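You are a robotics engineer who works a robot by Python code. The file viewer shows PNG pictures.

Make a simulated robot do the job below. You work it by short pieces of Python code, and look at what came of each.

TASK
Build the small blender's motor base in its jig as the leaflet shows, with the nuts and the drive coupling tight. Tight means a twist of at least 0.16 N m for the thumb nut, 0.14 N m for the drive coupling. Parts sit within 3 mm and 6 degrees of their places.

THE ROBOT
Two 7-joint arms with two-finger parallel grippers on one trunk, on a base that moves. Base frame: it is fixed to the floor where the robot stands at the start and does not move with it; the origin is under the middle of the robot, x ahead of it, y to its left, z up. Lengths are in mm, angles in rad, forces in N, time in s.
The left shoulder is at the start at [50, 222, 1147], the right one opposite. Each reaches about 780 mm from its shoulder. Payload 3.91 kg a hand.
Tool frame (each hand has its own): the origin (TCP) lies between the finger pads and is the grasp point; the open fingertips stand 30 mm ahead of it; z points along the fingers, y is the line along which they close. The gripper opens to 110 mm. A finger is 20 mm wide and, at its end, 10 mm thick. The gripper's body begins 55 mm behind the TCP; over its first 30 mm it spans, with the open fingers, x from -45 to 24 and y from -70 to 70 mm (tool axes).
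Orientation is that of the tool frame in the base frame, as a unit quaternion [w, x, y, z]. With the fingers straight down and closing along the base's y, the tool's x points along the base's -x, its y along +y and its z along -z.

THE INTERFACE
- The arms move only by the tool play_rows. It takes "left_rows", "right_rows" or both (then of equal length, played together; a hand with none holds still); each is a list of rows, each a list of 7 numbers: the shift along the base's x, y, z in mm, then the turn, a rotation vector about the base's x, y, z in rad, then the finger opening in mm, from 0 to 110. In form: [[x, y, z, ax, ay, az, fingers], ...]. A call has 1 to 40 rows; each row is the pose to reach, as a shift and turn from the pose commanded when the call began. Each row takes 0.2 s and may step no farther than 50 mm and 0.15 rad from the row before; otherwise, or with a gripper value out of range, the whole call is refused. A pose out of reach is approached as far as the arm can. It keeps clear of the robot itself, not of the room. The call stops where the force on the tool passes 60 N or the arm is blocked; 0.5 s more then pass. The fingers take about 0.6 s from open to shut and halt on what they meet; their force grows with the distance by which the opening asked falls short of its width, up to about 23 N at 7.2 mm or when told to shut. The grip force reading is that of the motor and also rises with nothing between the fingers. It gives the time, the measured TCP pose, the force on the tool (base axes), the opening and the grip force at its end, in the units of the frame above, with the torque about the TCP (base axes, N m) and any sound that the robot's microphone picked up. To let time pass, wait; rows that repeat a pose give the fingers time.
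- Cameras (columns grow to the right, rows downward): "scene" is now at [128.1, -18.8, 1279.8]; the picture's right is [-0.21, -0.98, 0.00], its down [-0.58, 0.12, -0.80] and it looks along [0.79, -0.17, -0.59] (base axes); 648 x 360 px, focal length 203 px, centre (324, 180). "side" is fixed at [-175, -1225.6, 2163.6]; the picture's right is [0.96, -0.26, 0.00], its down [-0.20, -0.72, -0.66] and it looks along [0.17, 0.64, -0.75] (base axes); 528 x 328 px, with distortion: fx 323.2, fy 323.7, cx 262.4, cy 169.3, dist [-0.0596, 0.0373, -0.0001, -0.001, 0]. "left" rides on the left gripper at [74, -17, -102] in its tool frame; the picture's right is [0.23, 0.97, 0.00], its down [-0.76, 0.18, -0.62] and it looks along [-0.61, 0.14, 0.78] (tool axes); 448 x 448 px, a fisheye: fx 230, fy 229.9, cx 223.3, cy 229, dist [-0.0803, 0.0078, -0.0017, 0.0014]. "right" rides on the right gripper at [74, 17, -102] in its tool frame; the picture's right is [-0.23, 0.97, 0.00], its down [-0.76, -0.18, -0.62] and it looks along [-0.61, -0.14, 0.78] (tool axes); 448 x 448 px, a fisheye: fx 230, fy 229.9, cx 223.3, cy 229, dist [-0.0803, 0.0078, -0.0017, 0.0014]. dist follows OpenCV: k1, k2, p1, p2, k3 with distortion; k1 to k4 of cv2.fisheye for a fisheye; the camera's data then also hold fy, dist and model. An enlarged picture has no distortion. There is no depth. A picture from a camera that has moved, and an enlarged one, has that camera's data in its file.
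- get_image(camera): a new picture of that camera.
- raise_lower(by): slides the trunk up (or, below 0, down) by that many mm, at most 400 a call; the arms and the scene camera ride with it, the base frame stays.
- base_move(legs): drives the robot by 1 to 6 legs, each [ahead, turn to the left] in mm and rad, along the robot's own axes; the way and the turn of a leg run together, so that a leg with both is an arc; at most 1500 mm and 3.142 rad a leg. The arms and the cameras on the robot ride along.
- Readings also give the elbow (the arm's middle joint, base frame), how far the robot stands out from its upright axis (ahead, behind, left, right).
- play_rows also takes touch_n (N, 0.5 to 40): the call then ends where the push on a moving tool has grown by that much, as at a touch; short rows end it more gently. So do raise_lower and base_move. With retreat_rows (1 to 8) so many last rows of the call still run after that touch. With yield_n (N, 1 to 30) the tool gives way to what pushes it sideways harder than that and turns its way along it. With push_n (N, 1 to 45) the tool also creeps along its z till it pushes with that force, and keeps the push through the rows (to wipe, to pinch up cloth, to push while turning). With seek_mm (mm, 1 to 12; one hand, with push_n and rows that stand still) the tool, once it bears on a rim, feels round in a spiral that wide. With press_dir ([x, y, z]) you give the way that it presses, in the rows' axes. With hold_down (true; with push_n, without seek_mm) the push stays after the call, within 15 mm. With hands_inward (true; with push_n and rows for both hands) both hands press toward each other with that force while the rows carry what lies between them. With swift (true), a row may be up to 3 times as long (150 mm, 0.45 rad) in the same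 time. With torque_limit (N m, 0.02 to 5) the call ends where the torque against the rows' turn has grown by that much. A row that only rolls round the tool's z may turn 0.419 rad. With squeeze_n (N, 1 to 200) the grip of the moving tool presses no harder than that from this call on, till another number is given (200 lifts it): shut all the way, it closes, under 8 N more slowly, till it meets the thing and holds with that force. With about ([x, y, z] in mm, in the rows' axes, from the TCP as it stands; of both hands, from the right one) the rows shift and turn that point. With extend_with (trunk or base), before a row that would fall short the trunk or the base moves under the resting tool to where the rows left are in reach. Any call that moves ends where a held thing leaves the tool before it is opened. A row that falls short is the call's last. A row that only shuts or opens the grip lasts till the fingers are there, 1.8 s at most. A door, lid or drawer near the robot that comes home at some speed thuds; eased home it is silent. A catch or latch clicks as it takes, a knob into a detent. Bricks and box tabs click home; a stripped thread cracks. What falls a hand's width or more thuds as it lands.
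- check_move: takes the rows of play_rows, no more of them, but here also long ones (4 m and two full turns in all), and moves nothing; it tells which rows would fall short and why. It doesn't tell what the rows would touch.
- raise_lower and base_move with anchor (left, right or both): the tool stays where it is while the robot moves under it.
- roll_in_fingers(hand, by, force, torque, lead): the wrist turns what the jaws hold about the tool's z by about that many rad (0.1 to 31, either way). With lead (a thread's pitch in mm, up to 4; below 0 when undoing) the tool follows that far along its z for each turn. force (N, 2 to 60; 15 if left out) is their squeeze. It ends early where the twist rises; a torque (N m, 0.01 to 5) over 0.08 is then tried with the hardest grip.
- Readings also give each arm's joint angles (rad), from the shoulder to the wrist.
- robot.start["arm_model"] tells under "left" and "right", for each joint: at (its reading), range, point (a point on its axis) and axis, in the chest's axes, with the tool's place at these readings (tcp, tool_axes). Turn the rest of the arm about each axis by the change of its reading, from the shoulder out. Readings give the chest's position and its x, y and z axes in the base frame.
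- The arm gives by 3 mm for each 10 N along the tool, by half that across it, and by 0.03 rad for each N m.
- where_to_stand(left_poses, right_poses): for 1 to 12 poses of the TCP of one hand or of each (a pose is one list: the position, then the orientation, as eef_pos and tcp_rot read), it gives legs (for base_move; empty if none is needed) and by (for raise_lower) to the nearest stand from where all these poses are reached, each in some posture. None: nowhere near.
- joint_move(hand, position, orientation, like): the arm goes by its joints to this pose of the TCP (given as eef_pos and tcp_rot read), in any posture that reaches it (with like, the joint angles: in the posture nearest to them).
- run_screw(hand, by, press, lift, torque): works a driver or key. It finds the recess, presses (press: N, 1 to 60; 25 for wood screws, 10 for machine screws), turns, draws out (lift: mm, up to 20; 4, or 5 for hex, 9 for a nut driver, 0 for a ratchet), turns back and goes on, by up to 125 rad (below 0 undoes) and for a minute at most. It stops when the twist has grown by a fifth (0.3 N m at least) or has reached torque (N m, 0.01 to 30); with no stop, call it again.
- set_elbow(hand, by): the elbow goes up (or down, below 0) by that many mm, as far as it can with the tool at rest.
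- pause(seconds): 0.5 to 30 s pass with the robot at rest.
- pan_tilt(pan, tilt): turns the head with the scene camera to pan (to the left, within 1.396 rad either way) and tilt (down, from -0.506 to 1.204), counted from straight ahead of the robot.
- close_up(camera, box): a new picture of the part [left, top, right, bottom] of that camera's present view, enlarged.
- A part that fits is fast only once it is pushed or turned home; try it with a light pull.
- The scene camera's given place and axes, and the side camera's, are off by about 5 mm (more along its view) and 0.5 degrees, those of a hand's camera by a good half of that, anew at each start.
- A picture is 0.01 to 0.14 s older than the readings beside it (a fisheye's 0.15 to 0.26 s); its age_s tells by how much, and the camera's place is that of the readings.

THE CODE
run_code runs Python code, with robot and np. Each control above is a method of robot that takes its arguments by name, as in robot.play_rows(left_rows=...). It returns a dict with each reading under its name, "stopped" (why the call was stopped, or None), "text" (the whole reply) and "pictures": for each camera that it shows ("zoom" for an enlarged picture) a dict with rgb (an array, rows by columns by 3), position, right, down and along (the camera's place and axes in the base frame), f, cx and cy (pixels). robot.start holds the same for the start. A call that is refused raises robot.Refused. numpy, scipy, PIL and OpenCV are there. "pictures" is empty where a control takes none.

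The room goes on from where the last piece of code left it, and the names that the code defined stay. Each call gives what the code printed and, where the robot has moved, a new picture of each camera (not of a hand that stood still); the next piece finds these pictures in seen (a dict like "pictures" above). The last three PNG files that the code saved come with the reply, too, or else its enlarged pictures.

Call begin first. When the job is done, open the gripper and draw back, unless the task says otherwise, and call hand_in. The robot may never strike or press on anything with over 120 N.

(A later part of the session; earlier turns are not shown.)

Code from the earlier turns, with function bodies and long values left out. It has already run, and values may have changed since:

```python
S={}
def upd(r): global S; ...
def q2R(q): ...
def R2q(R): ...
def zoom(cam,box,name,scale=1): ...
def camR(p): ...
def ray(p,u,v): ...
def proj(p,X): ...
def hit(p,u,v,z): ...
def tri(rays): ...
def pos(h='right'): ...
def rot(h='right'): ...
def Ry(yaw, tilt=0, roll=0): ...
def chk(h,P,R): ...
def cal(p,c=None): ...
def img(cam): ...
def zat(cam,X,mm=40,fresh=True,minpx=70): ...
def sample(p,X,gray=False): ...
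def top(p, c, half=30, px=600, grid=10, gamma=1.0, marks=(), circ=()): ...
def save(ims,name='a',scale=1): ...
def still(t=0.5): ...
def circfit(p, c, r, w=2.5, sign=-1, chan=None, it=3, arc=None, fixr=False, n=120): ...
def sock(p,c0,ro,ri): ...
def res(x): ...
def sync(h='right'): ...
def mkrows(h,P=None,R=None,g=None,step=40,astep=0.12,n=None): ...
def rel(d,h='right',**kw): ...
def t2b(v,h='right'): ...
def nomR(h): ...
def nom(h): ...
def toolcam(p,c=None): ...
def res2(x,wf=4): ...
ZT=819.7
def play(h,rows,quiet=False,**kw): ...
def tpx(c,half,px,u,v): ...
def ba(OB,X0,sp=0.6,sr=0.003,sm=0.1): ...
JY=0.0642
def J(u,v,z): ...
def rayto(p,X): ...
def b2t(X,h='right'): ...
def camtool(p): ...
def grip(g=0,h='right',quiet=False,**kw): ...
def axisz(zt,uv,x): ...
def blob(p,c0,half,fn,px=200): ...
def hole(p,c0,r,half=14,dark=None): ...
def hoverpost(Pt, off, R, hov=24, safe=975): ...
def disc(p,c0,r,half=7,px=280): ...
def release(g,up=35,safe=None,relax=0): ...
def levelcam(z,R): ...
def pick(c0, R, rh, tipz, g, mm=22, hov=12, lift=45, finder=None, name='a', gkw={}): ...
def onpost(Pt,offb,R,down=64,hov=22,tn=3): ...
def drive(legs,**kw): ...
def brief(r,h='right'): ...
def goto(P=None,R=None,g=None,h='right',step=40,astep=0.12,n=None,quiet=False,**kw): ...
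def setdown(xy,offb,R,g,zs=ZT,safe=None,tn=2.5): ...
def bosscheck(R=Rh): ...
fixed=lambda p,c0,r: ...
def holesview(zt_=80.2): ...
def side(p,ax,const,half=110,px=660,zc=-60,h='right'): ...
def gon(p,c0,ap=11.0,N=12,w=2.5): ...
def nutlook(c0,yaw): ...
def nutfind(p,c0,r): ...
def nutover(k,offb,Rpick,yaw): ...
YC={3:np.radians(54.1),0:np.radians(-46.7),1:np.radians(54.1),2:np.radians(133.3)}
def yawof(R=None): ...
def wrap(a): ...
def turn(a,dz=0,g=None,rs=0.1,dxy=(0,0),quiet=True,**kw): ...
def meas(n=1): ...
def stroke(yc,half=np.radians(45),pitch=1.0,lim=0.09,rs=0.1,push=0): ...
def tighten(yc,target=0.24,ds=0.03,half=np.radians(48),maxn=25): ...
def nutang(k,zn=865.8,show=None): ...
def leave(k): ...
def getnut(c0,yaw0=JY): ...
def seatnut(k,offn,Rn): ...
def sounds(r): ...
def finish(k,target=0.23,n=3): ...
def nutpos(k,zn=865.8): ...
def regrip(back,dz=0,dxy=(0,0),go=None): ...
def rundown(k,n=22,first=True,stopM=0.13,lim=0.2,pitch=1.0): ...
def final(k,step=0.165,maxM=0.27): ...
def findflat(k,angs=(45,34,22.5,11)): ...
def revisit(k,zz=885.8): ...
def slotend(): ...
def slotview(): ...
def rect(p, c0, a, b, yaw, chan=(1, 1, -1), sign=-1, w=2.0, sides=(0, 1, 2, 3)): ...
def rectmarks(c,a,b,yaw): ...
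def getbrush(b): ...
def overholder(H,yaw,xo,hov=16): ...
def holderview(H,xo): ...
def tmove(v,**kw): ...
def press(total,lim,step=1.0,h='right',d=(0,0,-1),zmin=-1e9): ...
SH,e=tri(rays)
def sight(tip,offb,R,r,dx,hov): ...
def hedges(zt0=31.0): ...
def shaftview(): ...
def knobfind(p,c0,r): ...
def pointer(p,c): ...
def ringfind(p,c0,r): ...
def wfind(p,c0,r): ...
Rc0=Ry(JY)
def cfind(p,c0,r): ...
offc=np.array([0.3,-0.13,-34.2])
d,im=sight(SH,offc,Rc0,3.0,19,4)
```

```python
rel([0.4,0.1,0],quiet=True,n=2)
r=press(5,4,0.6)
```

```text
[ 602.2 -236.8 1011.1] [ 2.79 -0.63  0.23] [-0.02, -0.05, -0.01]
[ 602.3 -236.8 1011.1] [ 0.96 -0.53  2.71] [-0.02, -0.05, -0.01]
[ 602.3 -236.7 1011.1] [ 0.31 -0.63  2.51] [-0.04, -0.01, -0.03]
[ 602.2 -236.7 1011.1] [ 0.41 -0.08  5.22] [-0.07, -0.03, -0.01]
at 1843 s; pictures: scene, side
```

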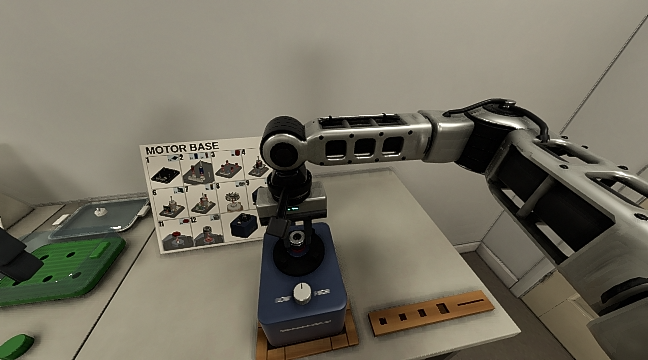

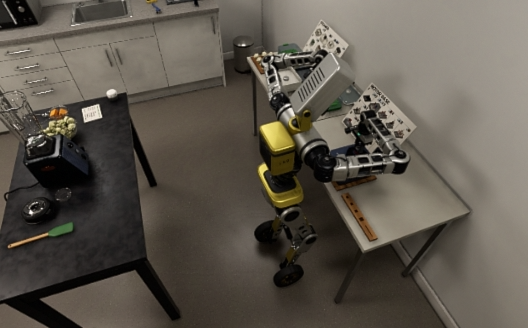

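```python
GO=40
r=turn(-1.2,-0.1,rs=0.08,torque_limit=0.15); brief(r); print(meas(),np.degrees(yawof()))
print(robot.check_move(right_rows=[[0,0,0,0,0,np.pi*i/26,40] for i in range(1,27)])['text'][:300])
def ctop(name=None):
    z=zat('scene',[603,-236,985],30); return z
save([zat('right',SH+[0,0,5],26),ctop()],'a')
```

```text
r pos [603.7, -235.6, 1011.3] rv [0.0, 0.0, -1.124] F [3.0, 2.9, 3.4] M [-0.06, 0.03, 0.05] op 29.2 gf 23.1
(array([1.95, 2.35, 4.29]), array([-0.04,  0.03,  0.03])) -64.96743829843564
every row is in reach
at 1847 s; pictures: scene, right, side, a.png
```

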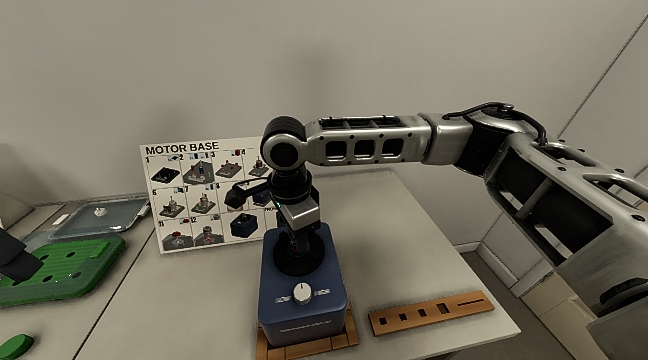

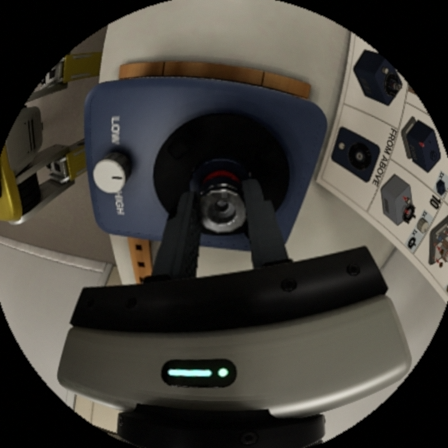

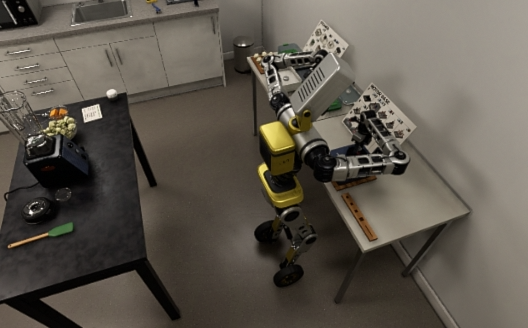

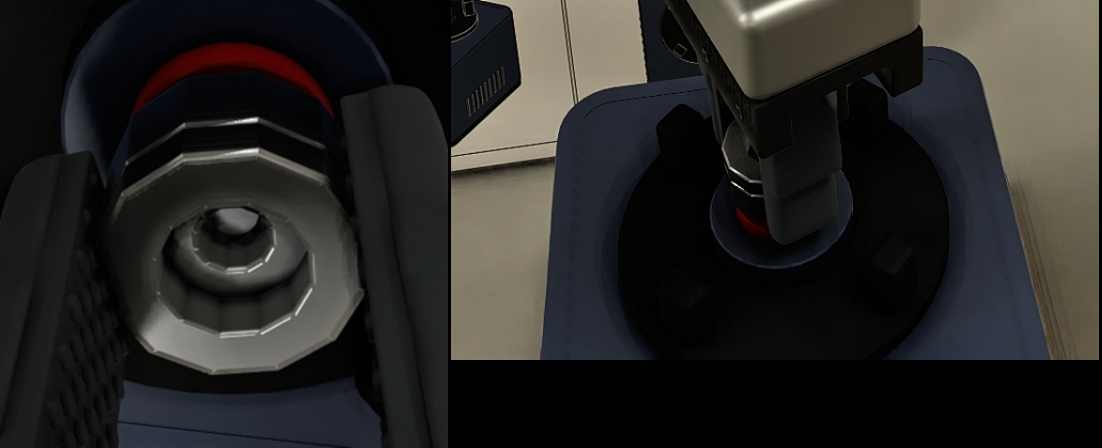

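```python
YC['c']=yawof()+np.pi/4
def cstroke(n,push=0.0,pitch=1.25,stopM=0.11,lim=0.17):
    for i in range(n):
        F,M=meas(); adj=np.clip(F[:2]*0.1,-0.4,0.4)
        regrip(np.pi/2,np.clip(F[2]*0.3,-1,1.5),adj)
        op=S['right_opening']
        if push: rel([0,0,-push],quiet=True)
        r=turn(-np.pi/2,-pitch/4,rs=0.1,torque_limit=lim); Mz=r['right_moment'][2]
        print(i,'z',pos(),'op',op,S['right_opening'],'F',r['right_contact_force'],'Mz',Mz,*sounds(r))
        if r['stopped'] or Mz>stopM or sounds(r): return True
    return False
zs0=ctop()
cstroke(2,push=0.9); cstroke(2,push=0.4)
save([zs0,ctop(),zat('right',SH+[0,0,5],26)],'a')
```

```text
0 z [ 603.8 -235.9 1009.4] op 29.0 29.0 F [0.3, -0.2, 2.1] Mz -0.02
1 z [ 603.  -235.4 1009. ] op 29.2 29.2 F [0.3, -0.5, 0.9] Mz 0.02
0 z [ 604.1 -236.3 1009.1] op 29.2 29.2 F [2.5, -1.2, 1.0] Mz 0.05
1 z [ 603.1 -234.7 1007.2] op 29.1 29.1 F [0.4, 1.5, 1.1] Mz 0.05
at 1884 s; pictures: scene, right, side, a.png
```

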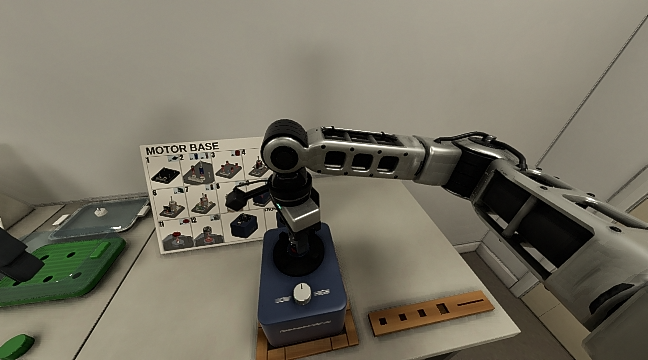

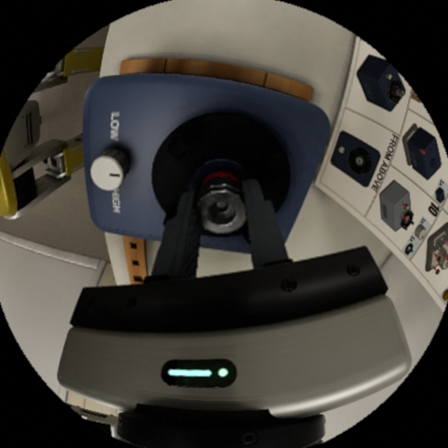

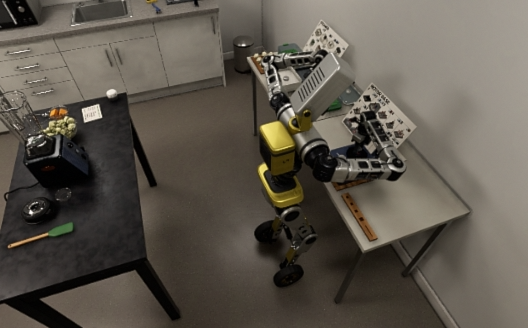

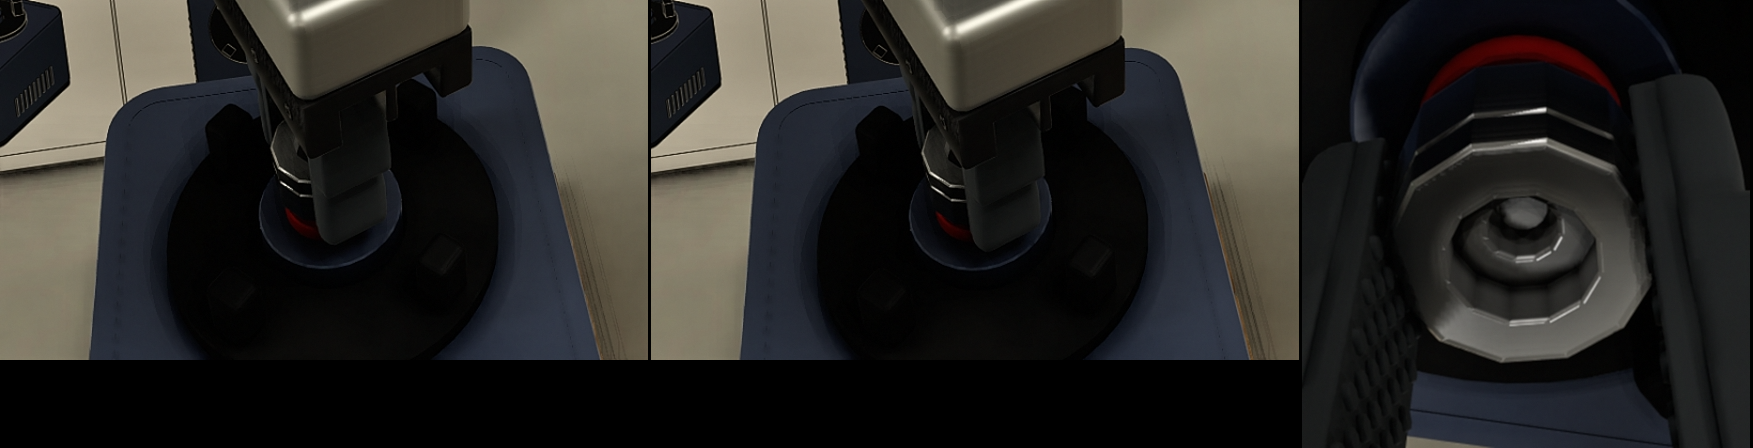

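```python
grip(GO,quiet=True); rel([0,0,2.0],quiet=True,n=2); grip(0,quiet=True)
done=cstroke(8)
save([ctop(),zat('right',SH+[0,0,5],26)],'a')
```

```text
0 z [ 603.7 -235.9 1008.6] op 29.4 29.4 F [0.2, -0.2, -0.4] Mz 0.06
1 z [ 602.4 -236.5 1008.4] op 29.3 29.3 F [0.3, 0.2, -0.6] Mz 0.05
2 z [ 605.2 -235.6 1008.9] op 29.3 29.3 F [0.5, 0.6, 0.3] Mz 0.03
3 z [ 603.5 -235.5 1007.2] op 29.1 29.1 F [3.1, -0.2, 1.2] Mz 0.03
4 z [ 603.6 -235.5 1007.5] op 29.1 29.1 F [-0.5, 0.6, 0.6] Mz 0.04
5 z [ 603.7 -235.8 1007. ] op 29.2 29.2 F [0.5, 0.6, 0.6] Mz 0.05
6 z [ 602.7 -235.5 1008. ] op 29.3 29.3 F [0.5, 0.6, -0.3] Mz 0.08
7 z [ 602.9 -235.7 1007.9] op 29.2 29.2 F [0.4, 0.7, 0.0] Mz 0.05
at 1957 s; pictures: scene, side, a.png
```

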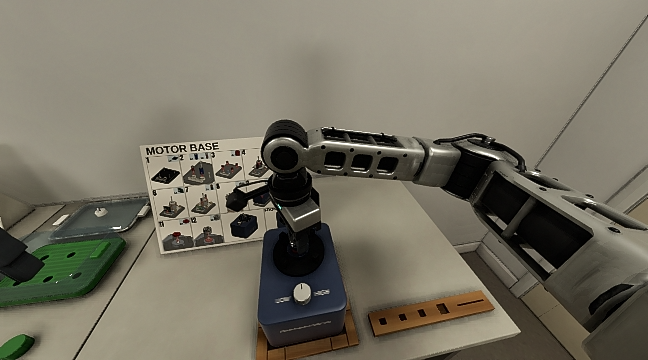

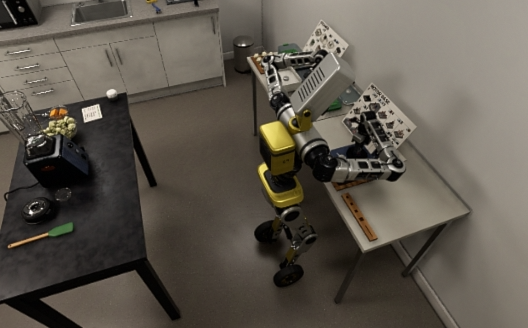

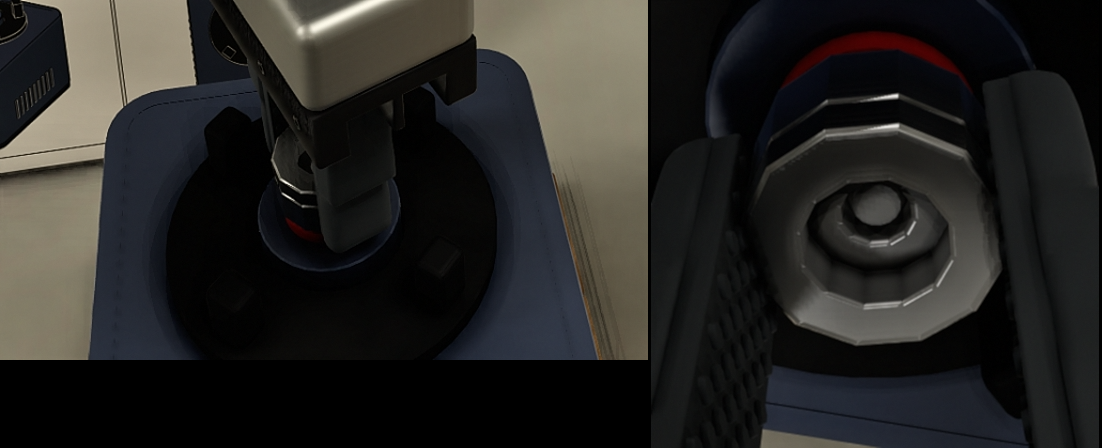

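```python
done=cstroke(10)
print(done)
save([ctop(),zat('right',SH+[0,0,5],26)],'a')
```

```text
0 z [ 602.8 -235.6 1007.9] op 29.4 29.4 F [0.5, 0.1, -0.2] Mz -0.01
1 z [ 603.2 -235.9 1005.7] op 29.4 29.4 F [0.2, 0.7, -0.5] Mz 0.02
2 z [ 604.1 -236.6 1006.2] op 29.2 29.2 F [0.6, 0.5, 0.2] Mz 0.0
r pos [603.9, -237.2, 1005.3] rv [-0.002, 0.002, 0.16] F [-0.6, -0.2, -0.9] M [-0.03, 0.02, -0.19] op 29.3 gf 22.9 stopped in row 4 (right hand): the torque grew by the amount asked; the commanded pose is now the measured one
3 z [ 603.9 -237.2 1005.3] op 29.3 29.3 F [-0.6, -0.2, -0.9] Mz -0.19
True
at 1990 s; pictures: scene, right, side, a.png
```

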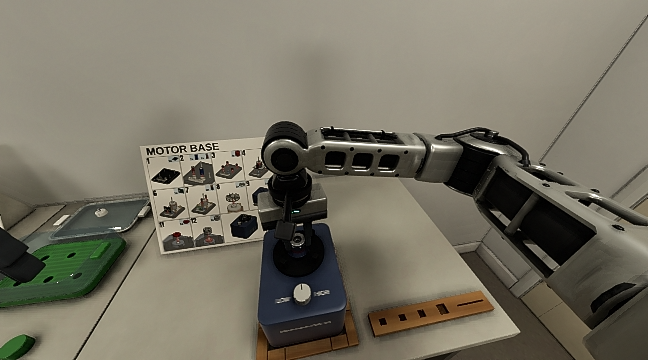

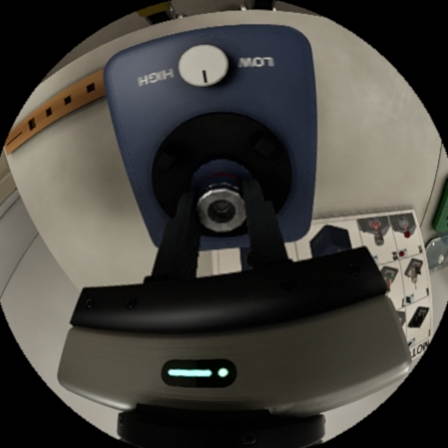

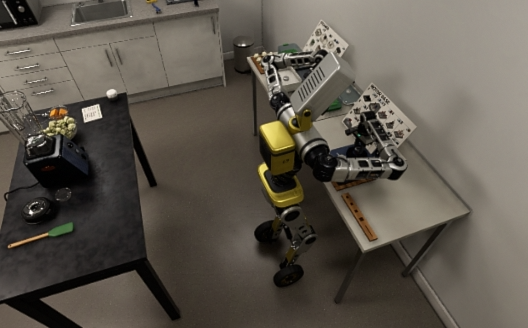

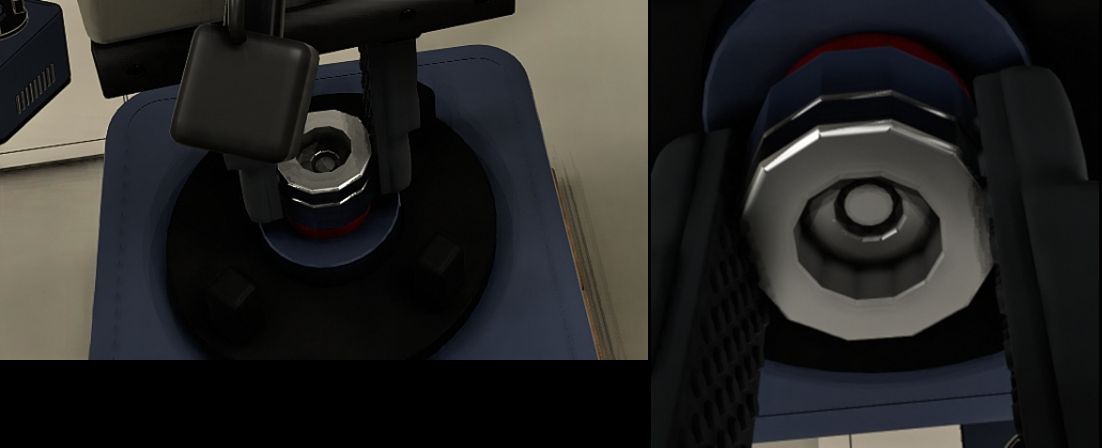

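```python
print(meas(3)); grip(GO,quiet=True); print('open',meas(3))
grip(0,quiet=True); print('shut',S['right_opening'],meas(3))
for i in range(10):
    r=turn(-0.04,0,rs=0.02); Mz=r['right_moment'][2]
    print(i,round(np.degrees(yawof(rot())),1),'Mz',Mz,'op',S['right_opening'],'F',r['right_contact_force'],*sounds(r))
    if Mz>0.17 or sounds(r): break
print(meas(3))
save([ctop(),zat('right',SH+[0,0,5],26)],'a')
```

```text
(array([-0.27, -0.01, -0.15]), array([-0.01,  0.03, -0.2 ]))
open (array([ 0.11, -0.12,  0.12]), array([-0.  ,  0.01,  0.02]))
shut 29.3 (array([-0.08, -0.01,  0.09]), array([-0.  ,  0.  ,  0.01]))
0 8.0 Mz 0.2 op 29.3 F [-0.2, 0.9, 0.1]
(array([ 0.24, -0.05,  0.2 ]), array([0.02, 0.  , 0.19]))
at 1998 s; pictures: scene, side, a.png
```

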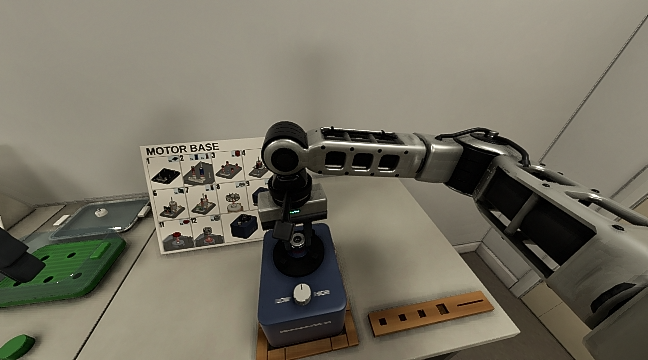

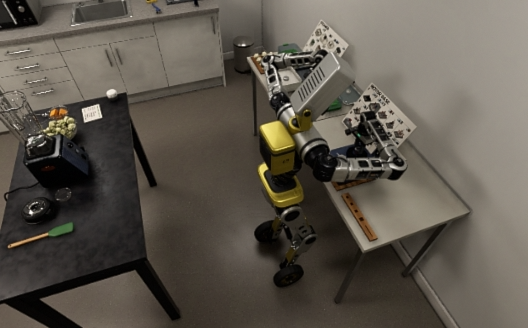

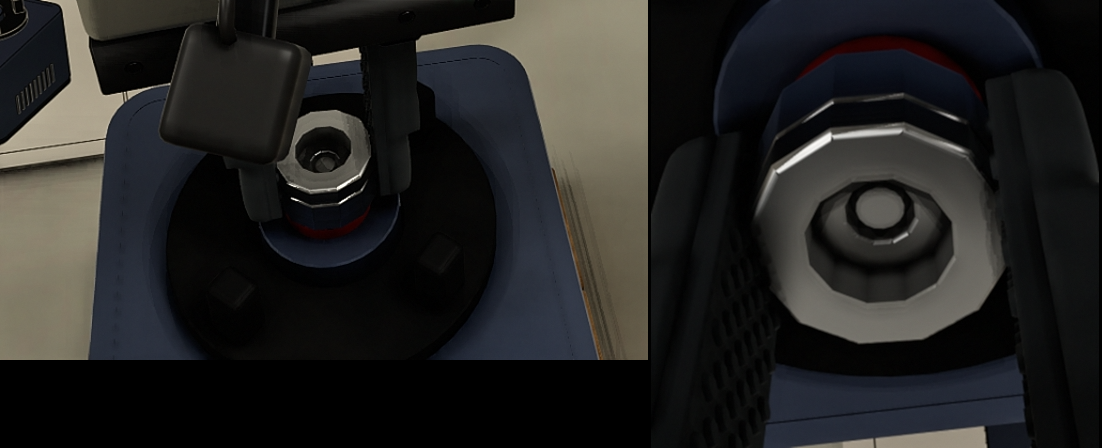

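```python
grip(46,quiet=True); rel([0,0,30],step=6,quiet=True)
obs=[]
for yw in (-1.1,0.06,1.2,2.3):
    goto([603.3,-236.2,1036],Ry(yw),quiet=True); still()
    z=zat('right',[603.3,-236.2,985],26); T,_=camtool(z); T2=(T+pos())/2; z['position']=z['position']+T2-T
    obs.append(z)
for h in (989,991,993):
    print(h,[np.round(cfind(z,np.array([603.3,-236.2,h]),8.8)[0][:2],1).tolist()+[round(cfind(z,np.array([603.3,-236.2,h]),8.8)[1],2)] for z in obs])
save(obs,'a')
```

```text
989 [[603.3, -237.8, np.float64(9.52)], [605.0, -236.7, np.float64(9.05)], [604.2, -234.5, np.float64(9.05)], [602.7, -234.1, np.float64(9.54)]]
991 [[603.0, -236.7, np.float64(9.39)], [603.9, -236.5, np.float64(8.92)], [603.6, -235.3, np.float64(8.93)], [603.2, -235.0, np.float64(9.42)]]
993 [[602.8, -235.6, np.float64(9.26)], [602.8, -236.3, np.float64(8.8)], [603.0, -236.2, np.float64(8.81)], [603.7, -236.0, np.float64(9.29)]]
at 2012 s; pictures: scene, right, side, a.png
```

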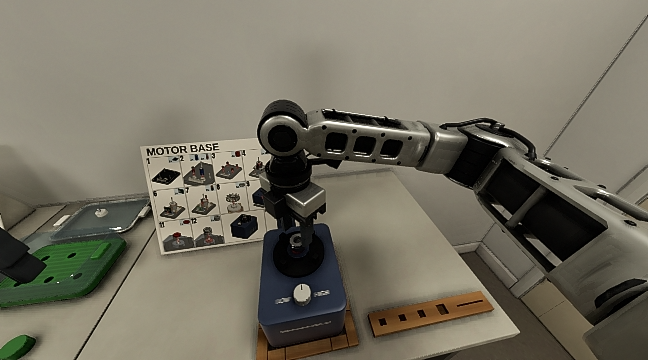

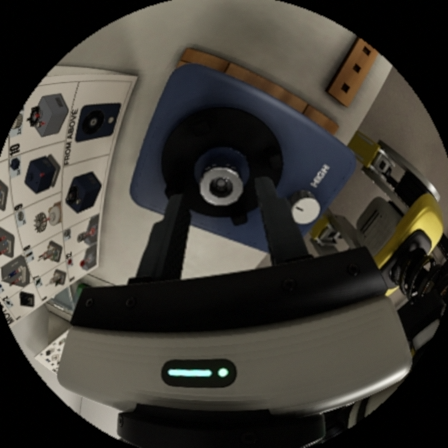

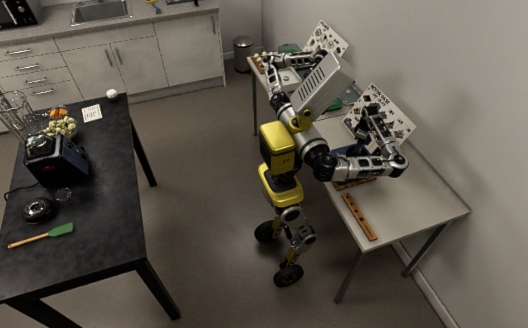

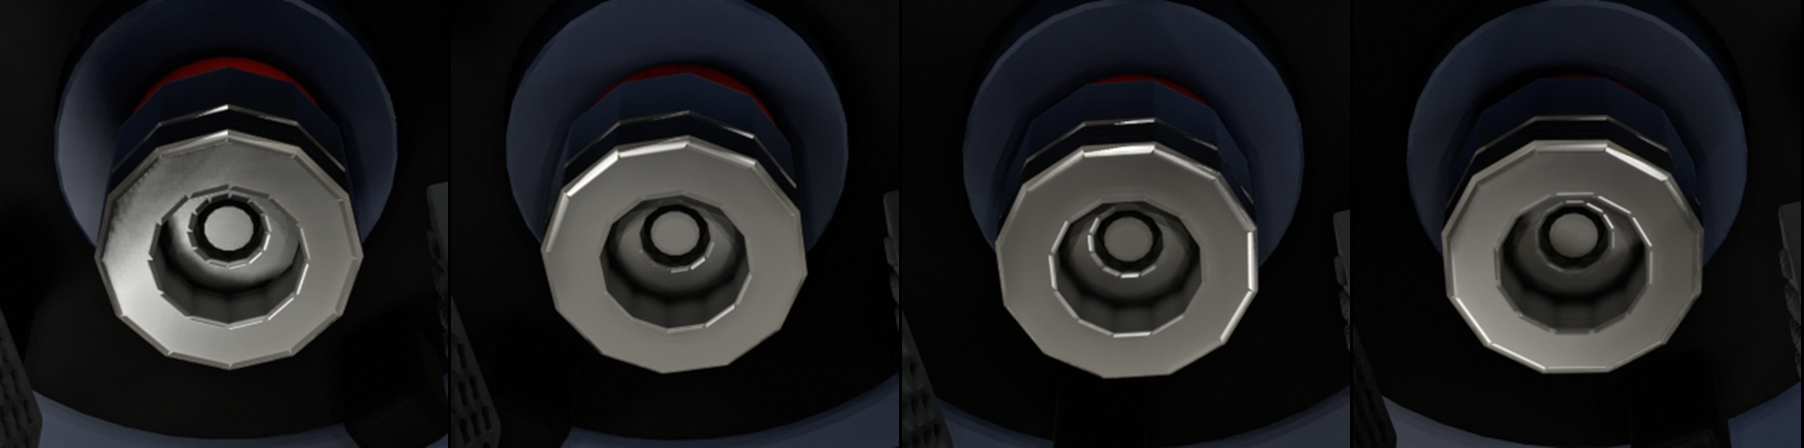

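```python
goto([603.3,-236.2,1075],Ry(2.3),quiet=True)
goto([640,-240,1110],Ry(JY),g=100,quiet=True); still()
p=img('right'); z=zat('right',[570,-238,955],105)
ims=[z,top(z,[570,-238,966],100,600,0,gamma=0.55)]
save(ims,'a')
goto([640,-420,1110],Ry(JY),quiet=True); still()
zs=[robot.close_up(camera='scene',box=b)['pictures']['zoom'] for b in ([250,200,322,240],[222,172,312,242],[222,212,382,358])]
save(zs,'b')
```

```text
at 2019 s; pictures: scene, right, side, a.png, b.png
```

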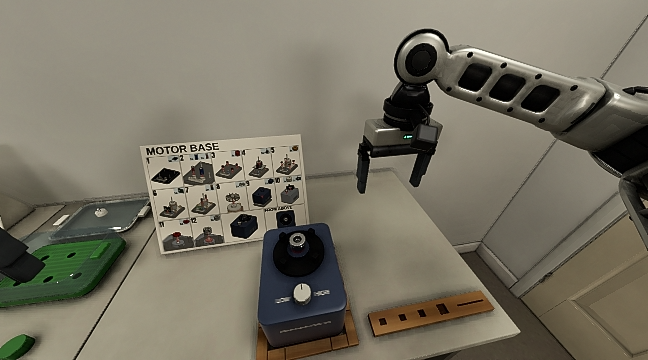

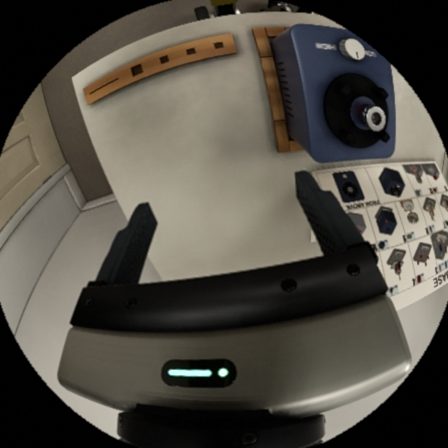

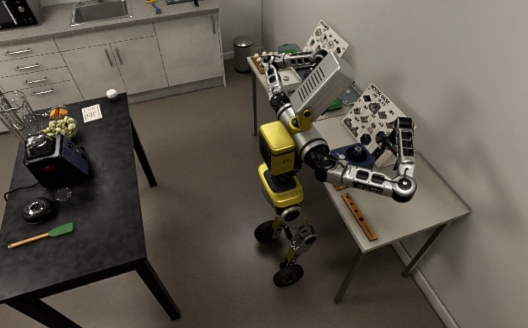

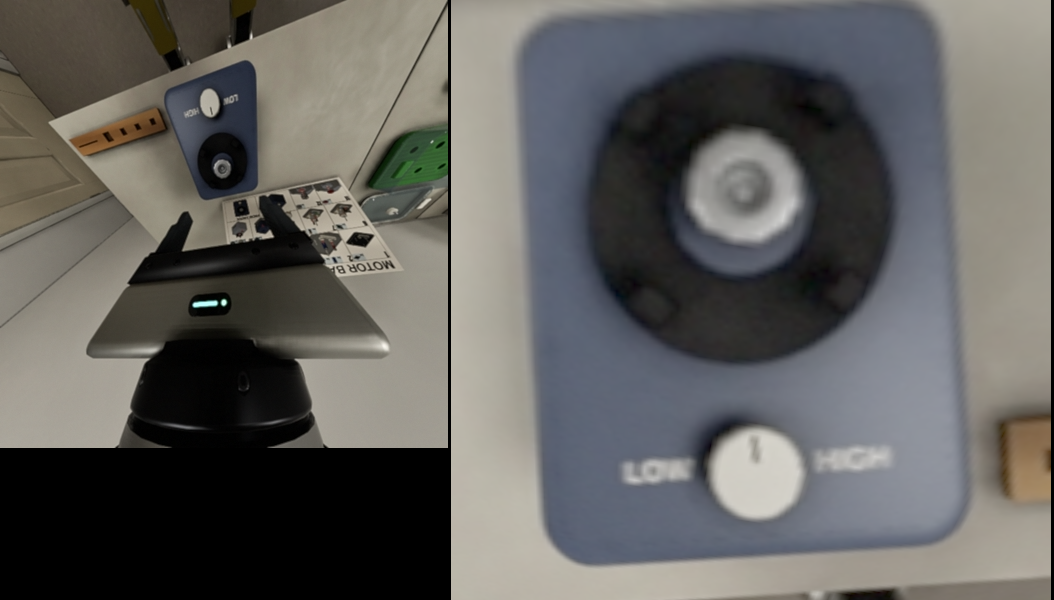

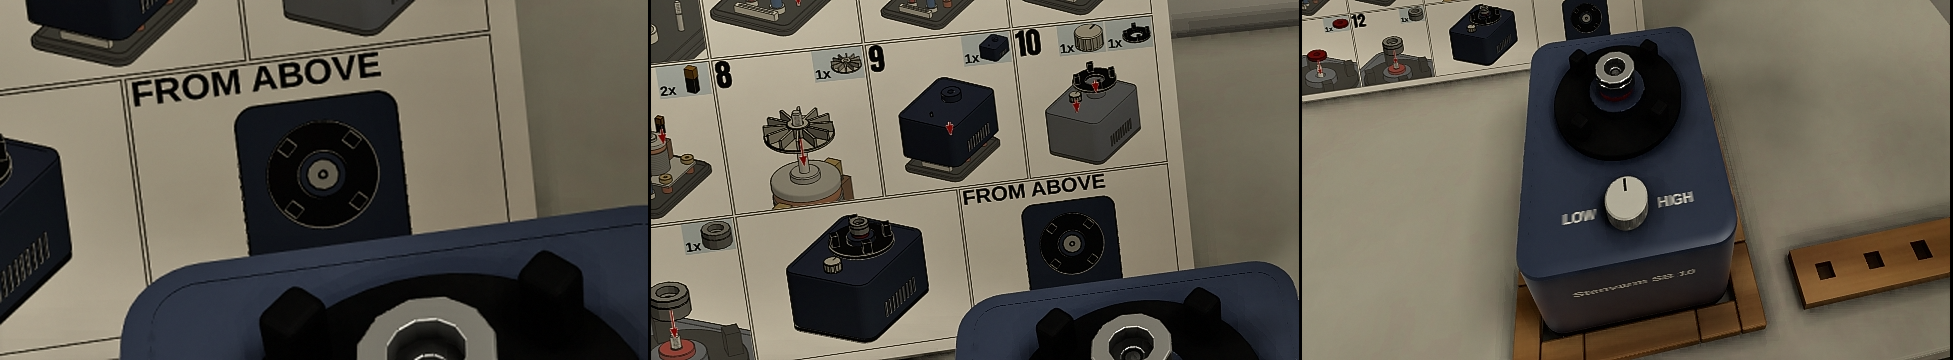

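```python
Rs=Ry(np.pi/2+JY,0.6); print(Rs.apply([0,0,1]))
if Rs.apply([0,0,1])[1]<0: Rs=Ry(np.pi/2+JY,-0.6)
goto([625,-400,1080],Rs,quiet=True)
goto([615,-390,1000],Rs,step=15,touch_n=4); still()
z=zat('right',[603.3,-236.2,972],45)
z2=zat('right',[570,-236.2,930],130)
zl=robot.close_up(camera='scene',box=[224,210,266,234])['pictures']['zoom']
save([z,z2,zl],'a')
```

```text
[-0.04  0.56 -0.83]
r pos [614.8, -389.2, 998.6] rv [0.49, -0.461, 1.58] F [0.0, 0.1, -0.3] M [-0.01, -0.02, 0.01] op 99.9 gf 0.1
at 2027 s; pictures: scene, right, side, a.png
```

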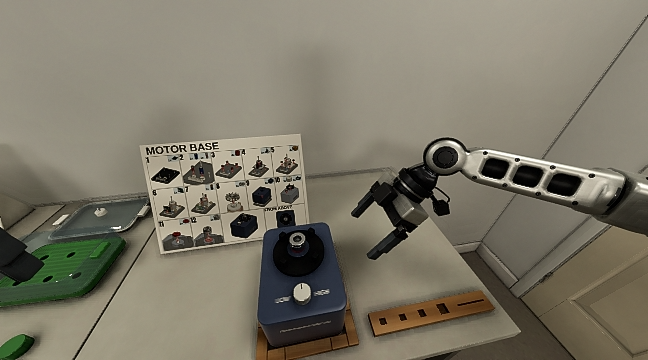

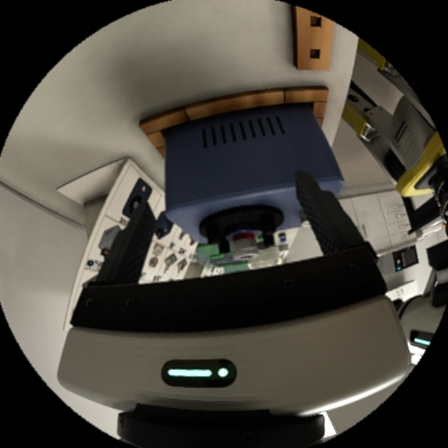

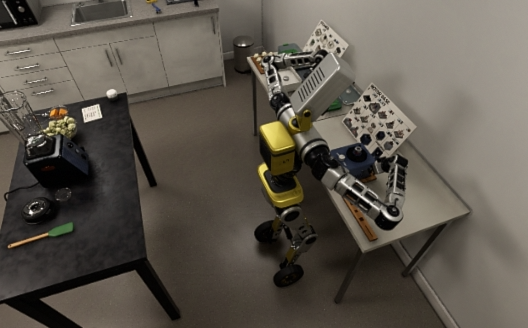

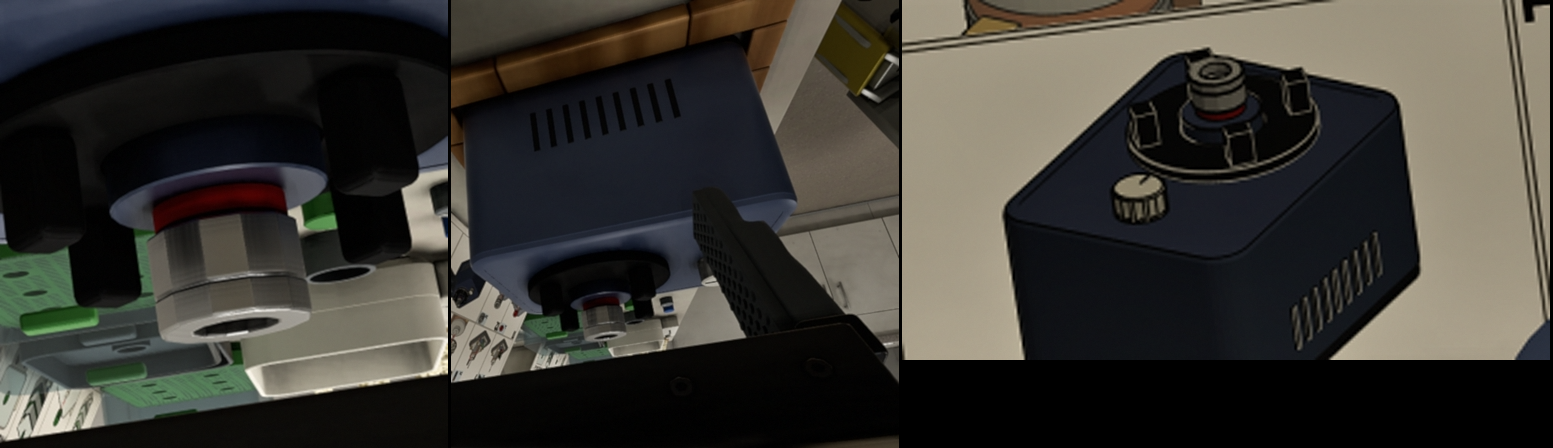

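```python
goto([615,-420,1080],Rs,quiet=True)
goto([570,-480,1120],Ry(0.6),g=110)
r=still(); print(pos('left'),r['left_opening'],r['left_contact_force'])
save([zat('scene',[570,-236,920],150)],'a')
```

```text
r pos [569.9, -479.4, 1120.6] rv [0.002, 0.002, 0.605] F [-0.9, 0.0, -0.3] M [0.01, 0.01, -0.01] op 109.8 gf 0.1
[ 483.5   95.2 1150.1] 109.9 [-0.4, -0.3, 0.3]
at 2031 s; pictures: scene, right, side, a.png
```

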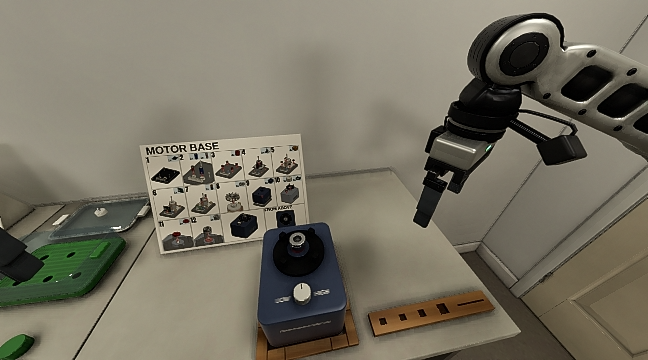

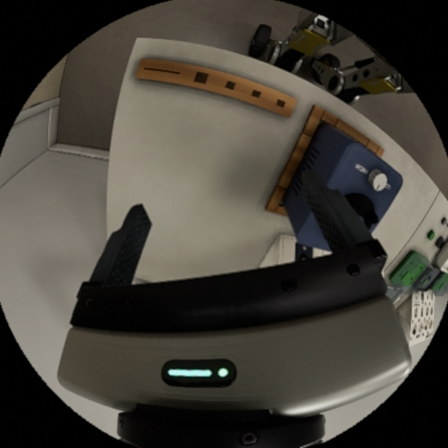

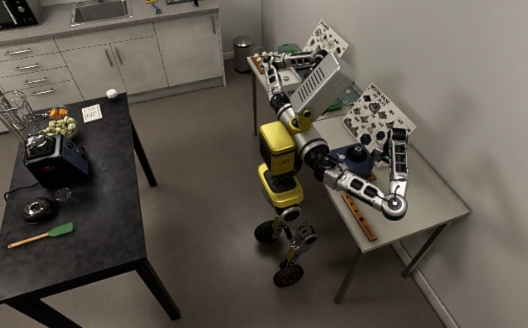

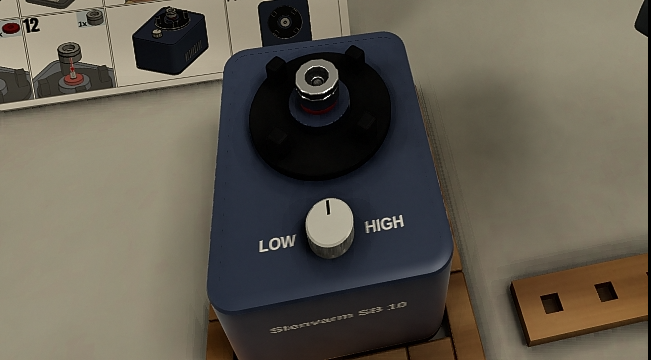

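Request:
hand_in()

```text
Handed in.
```

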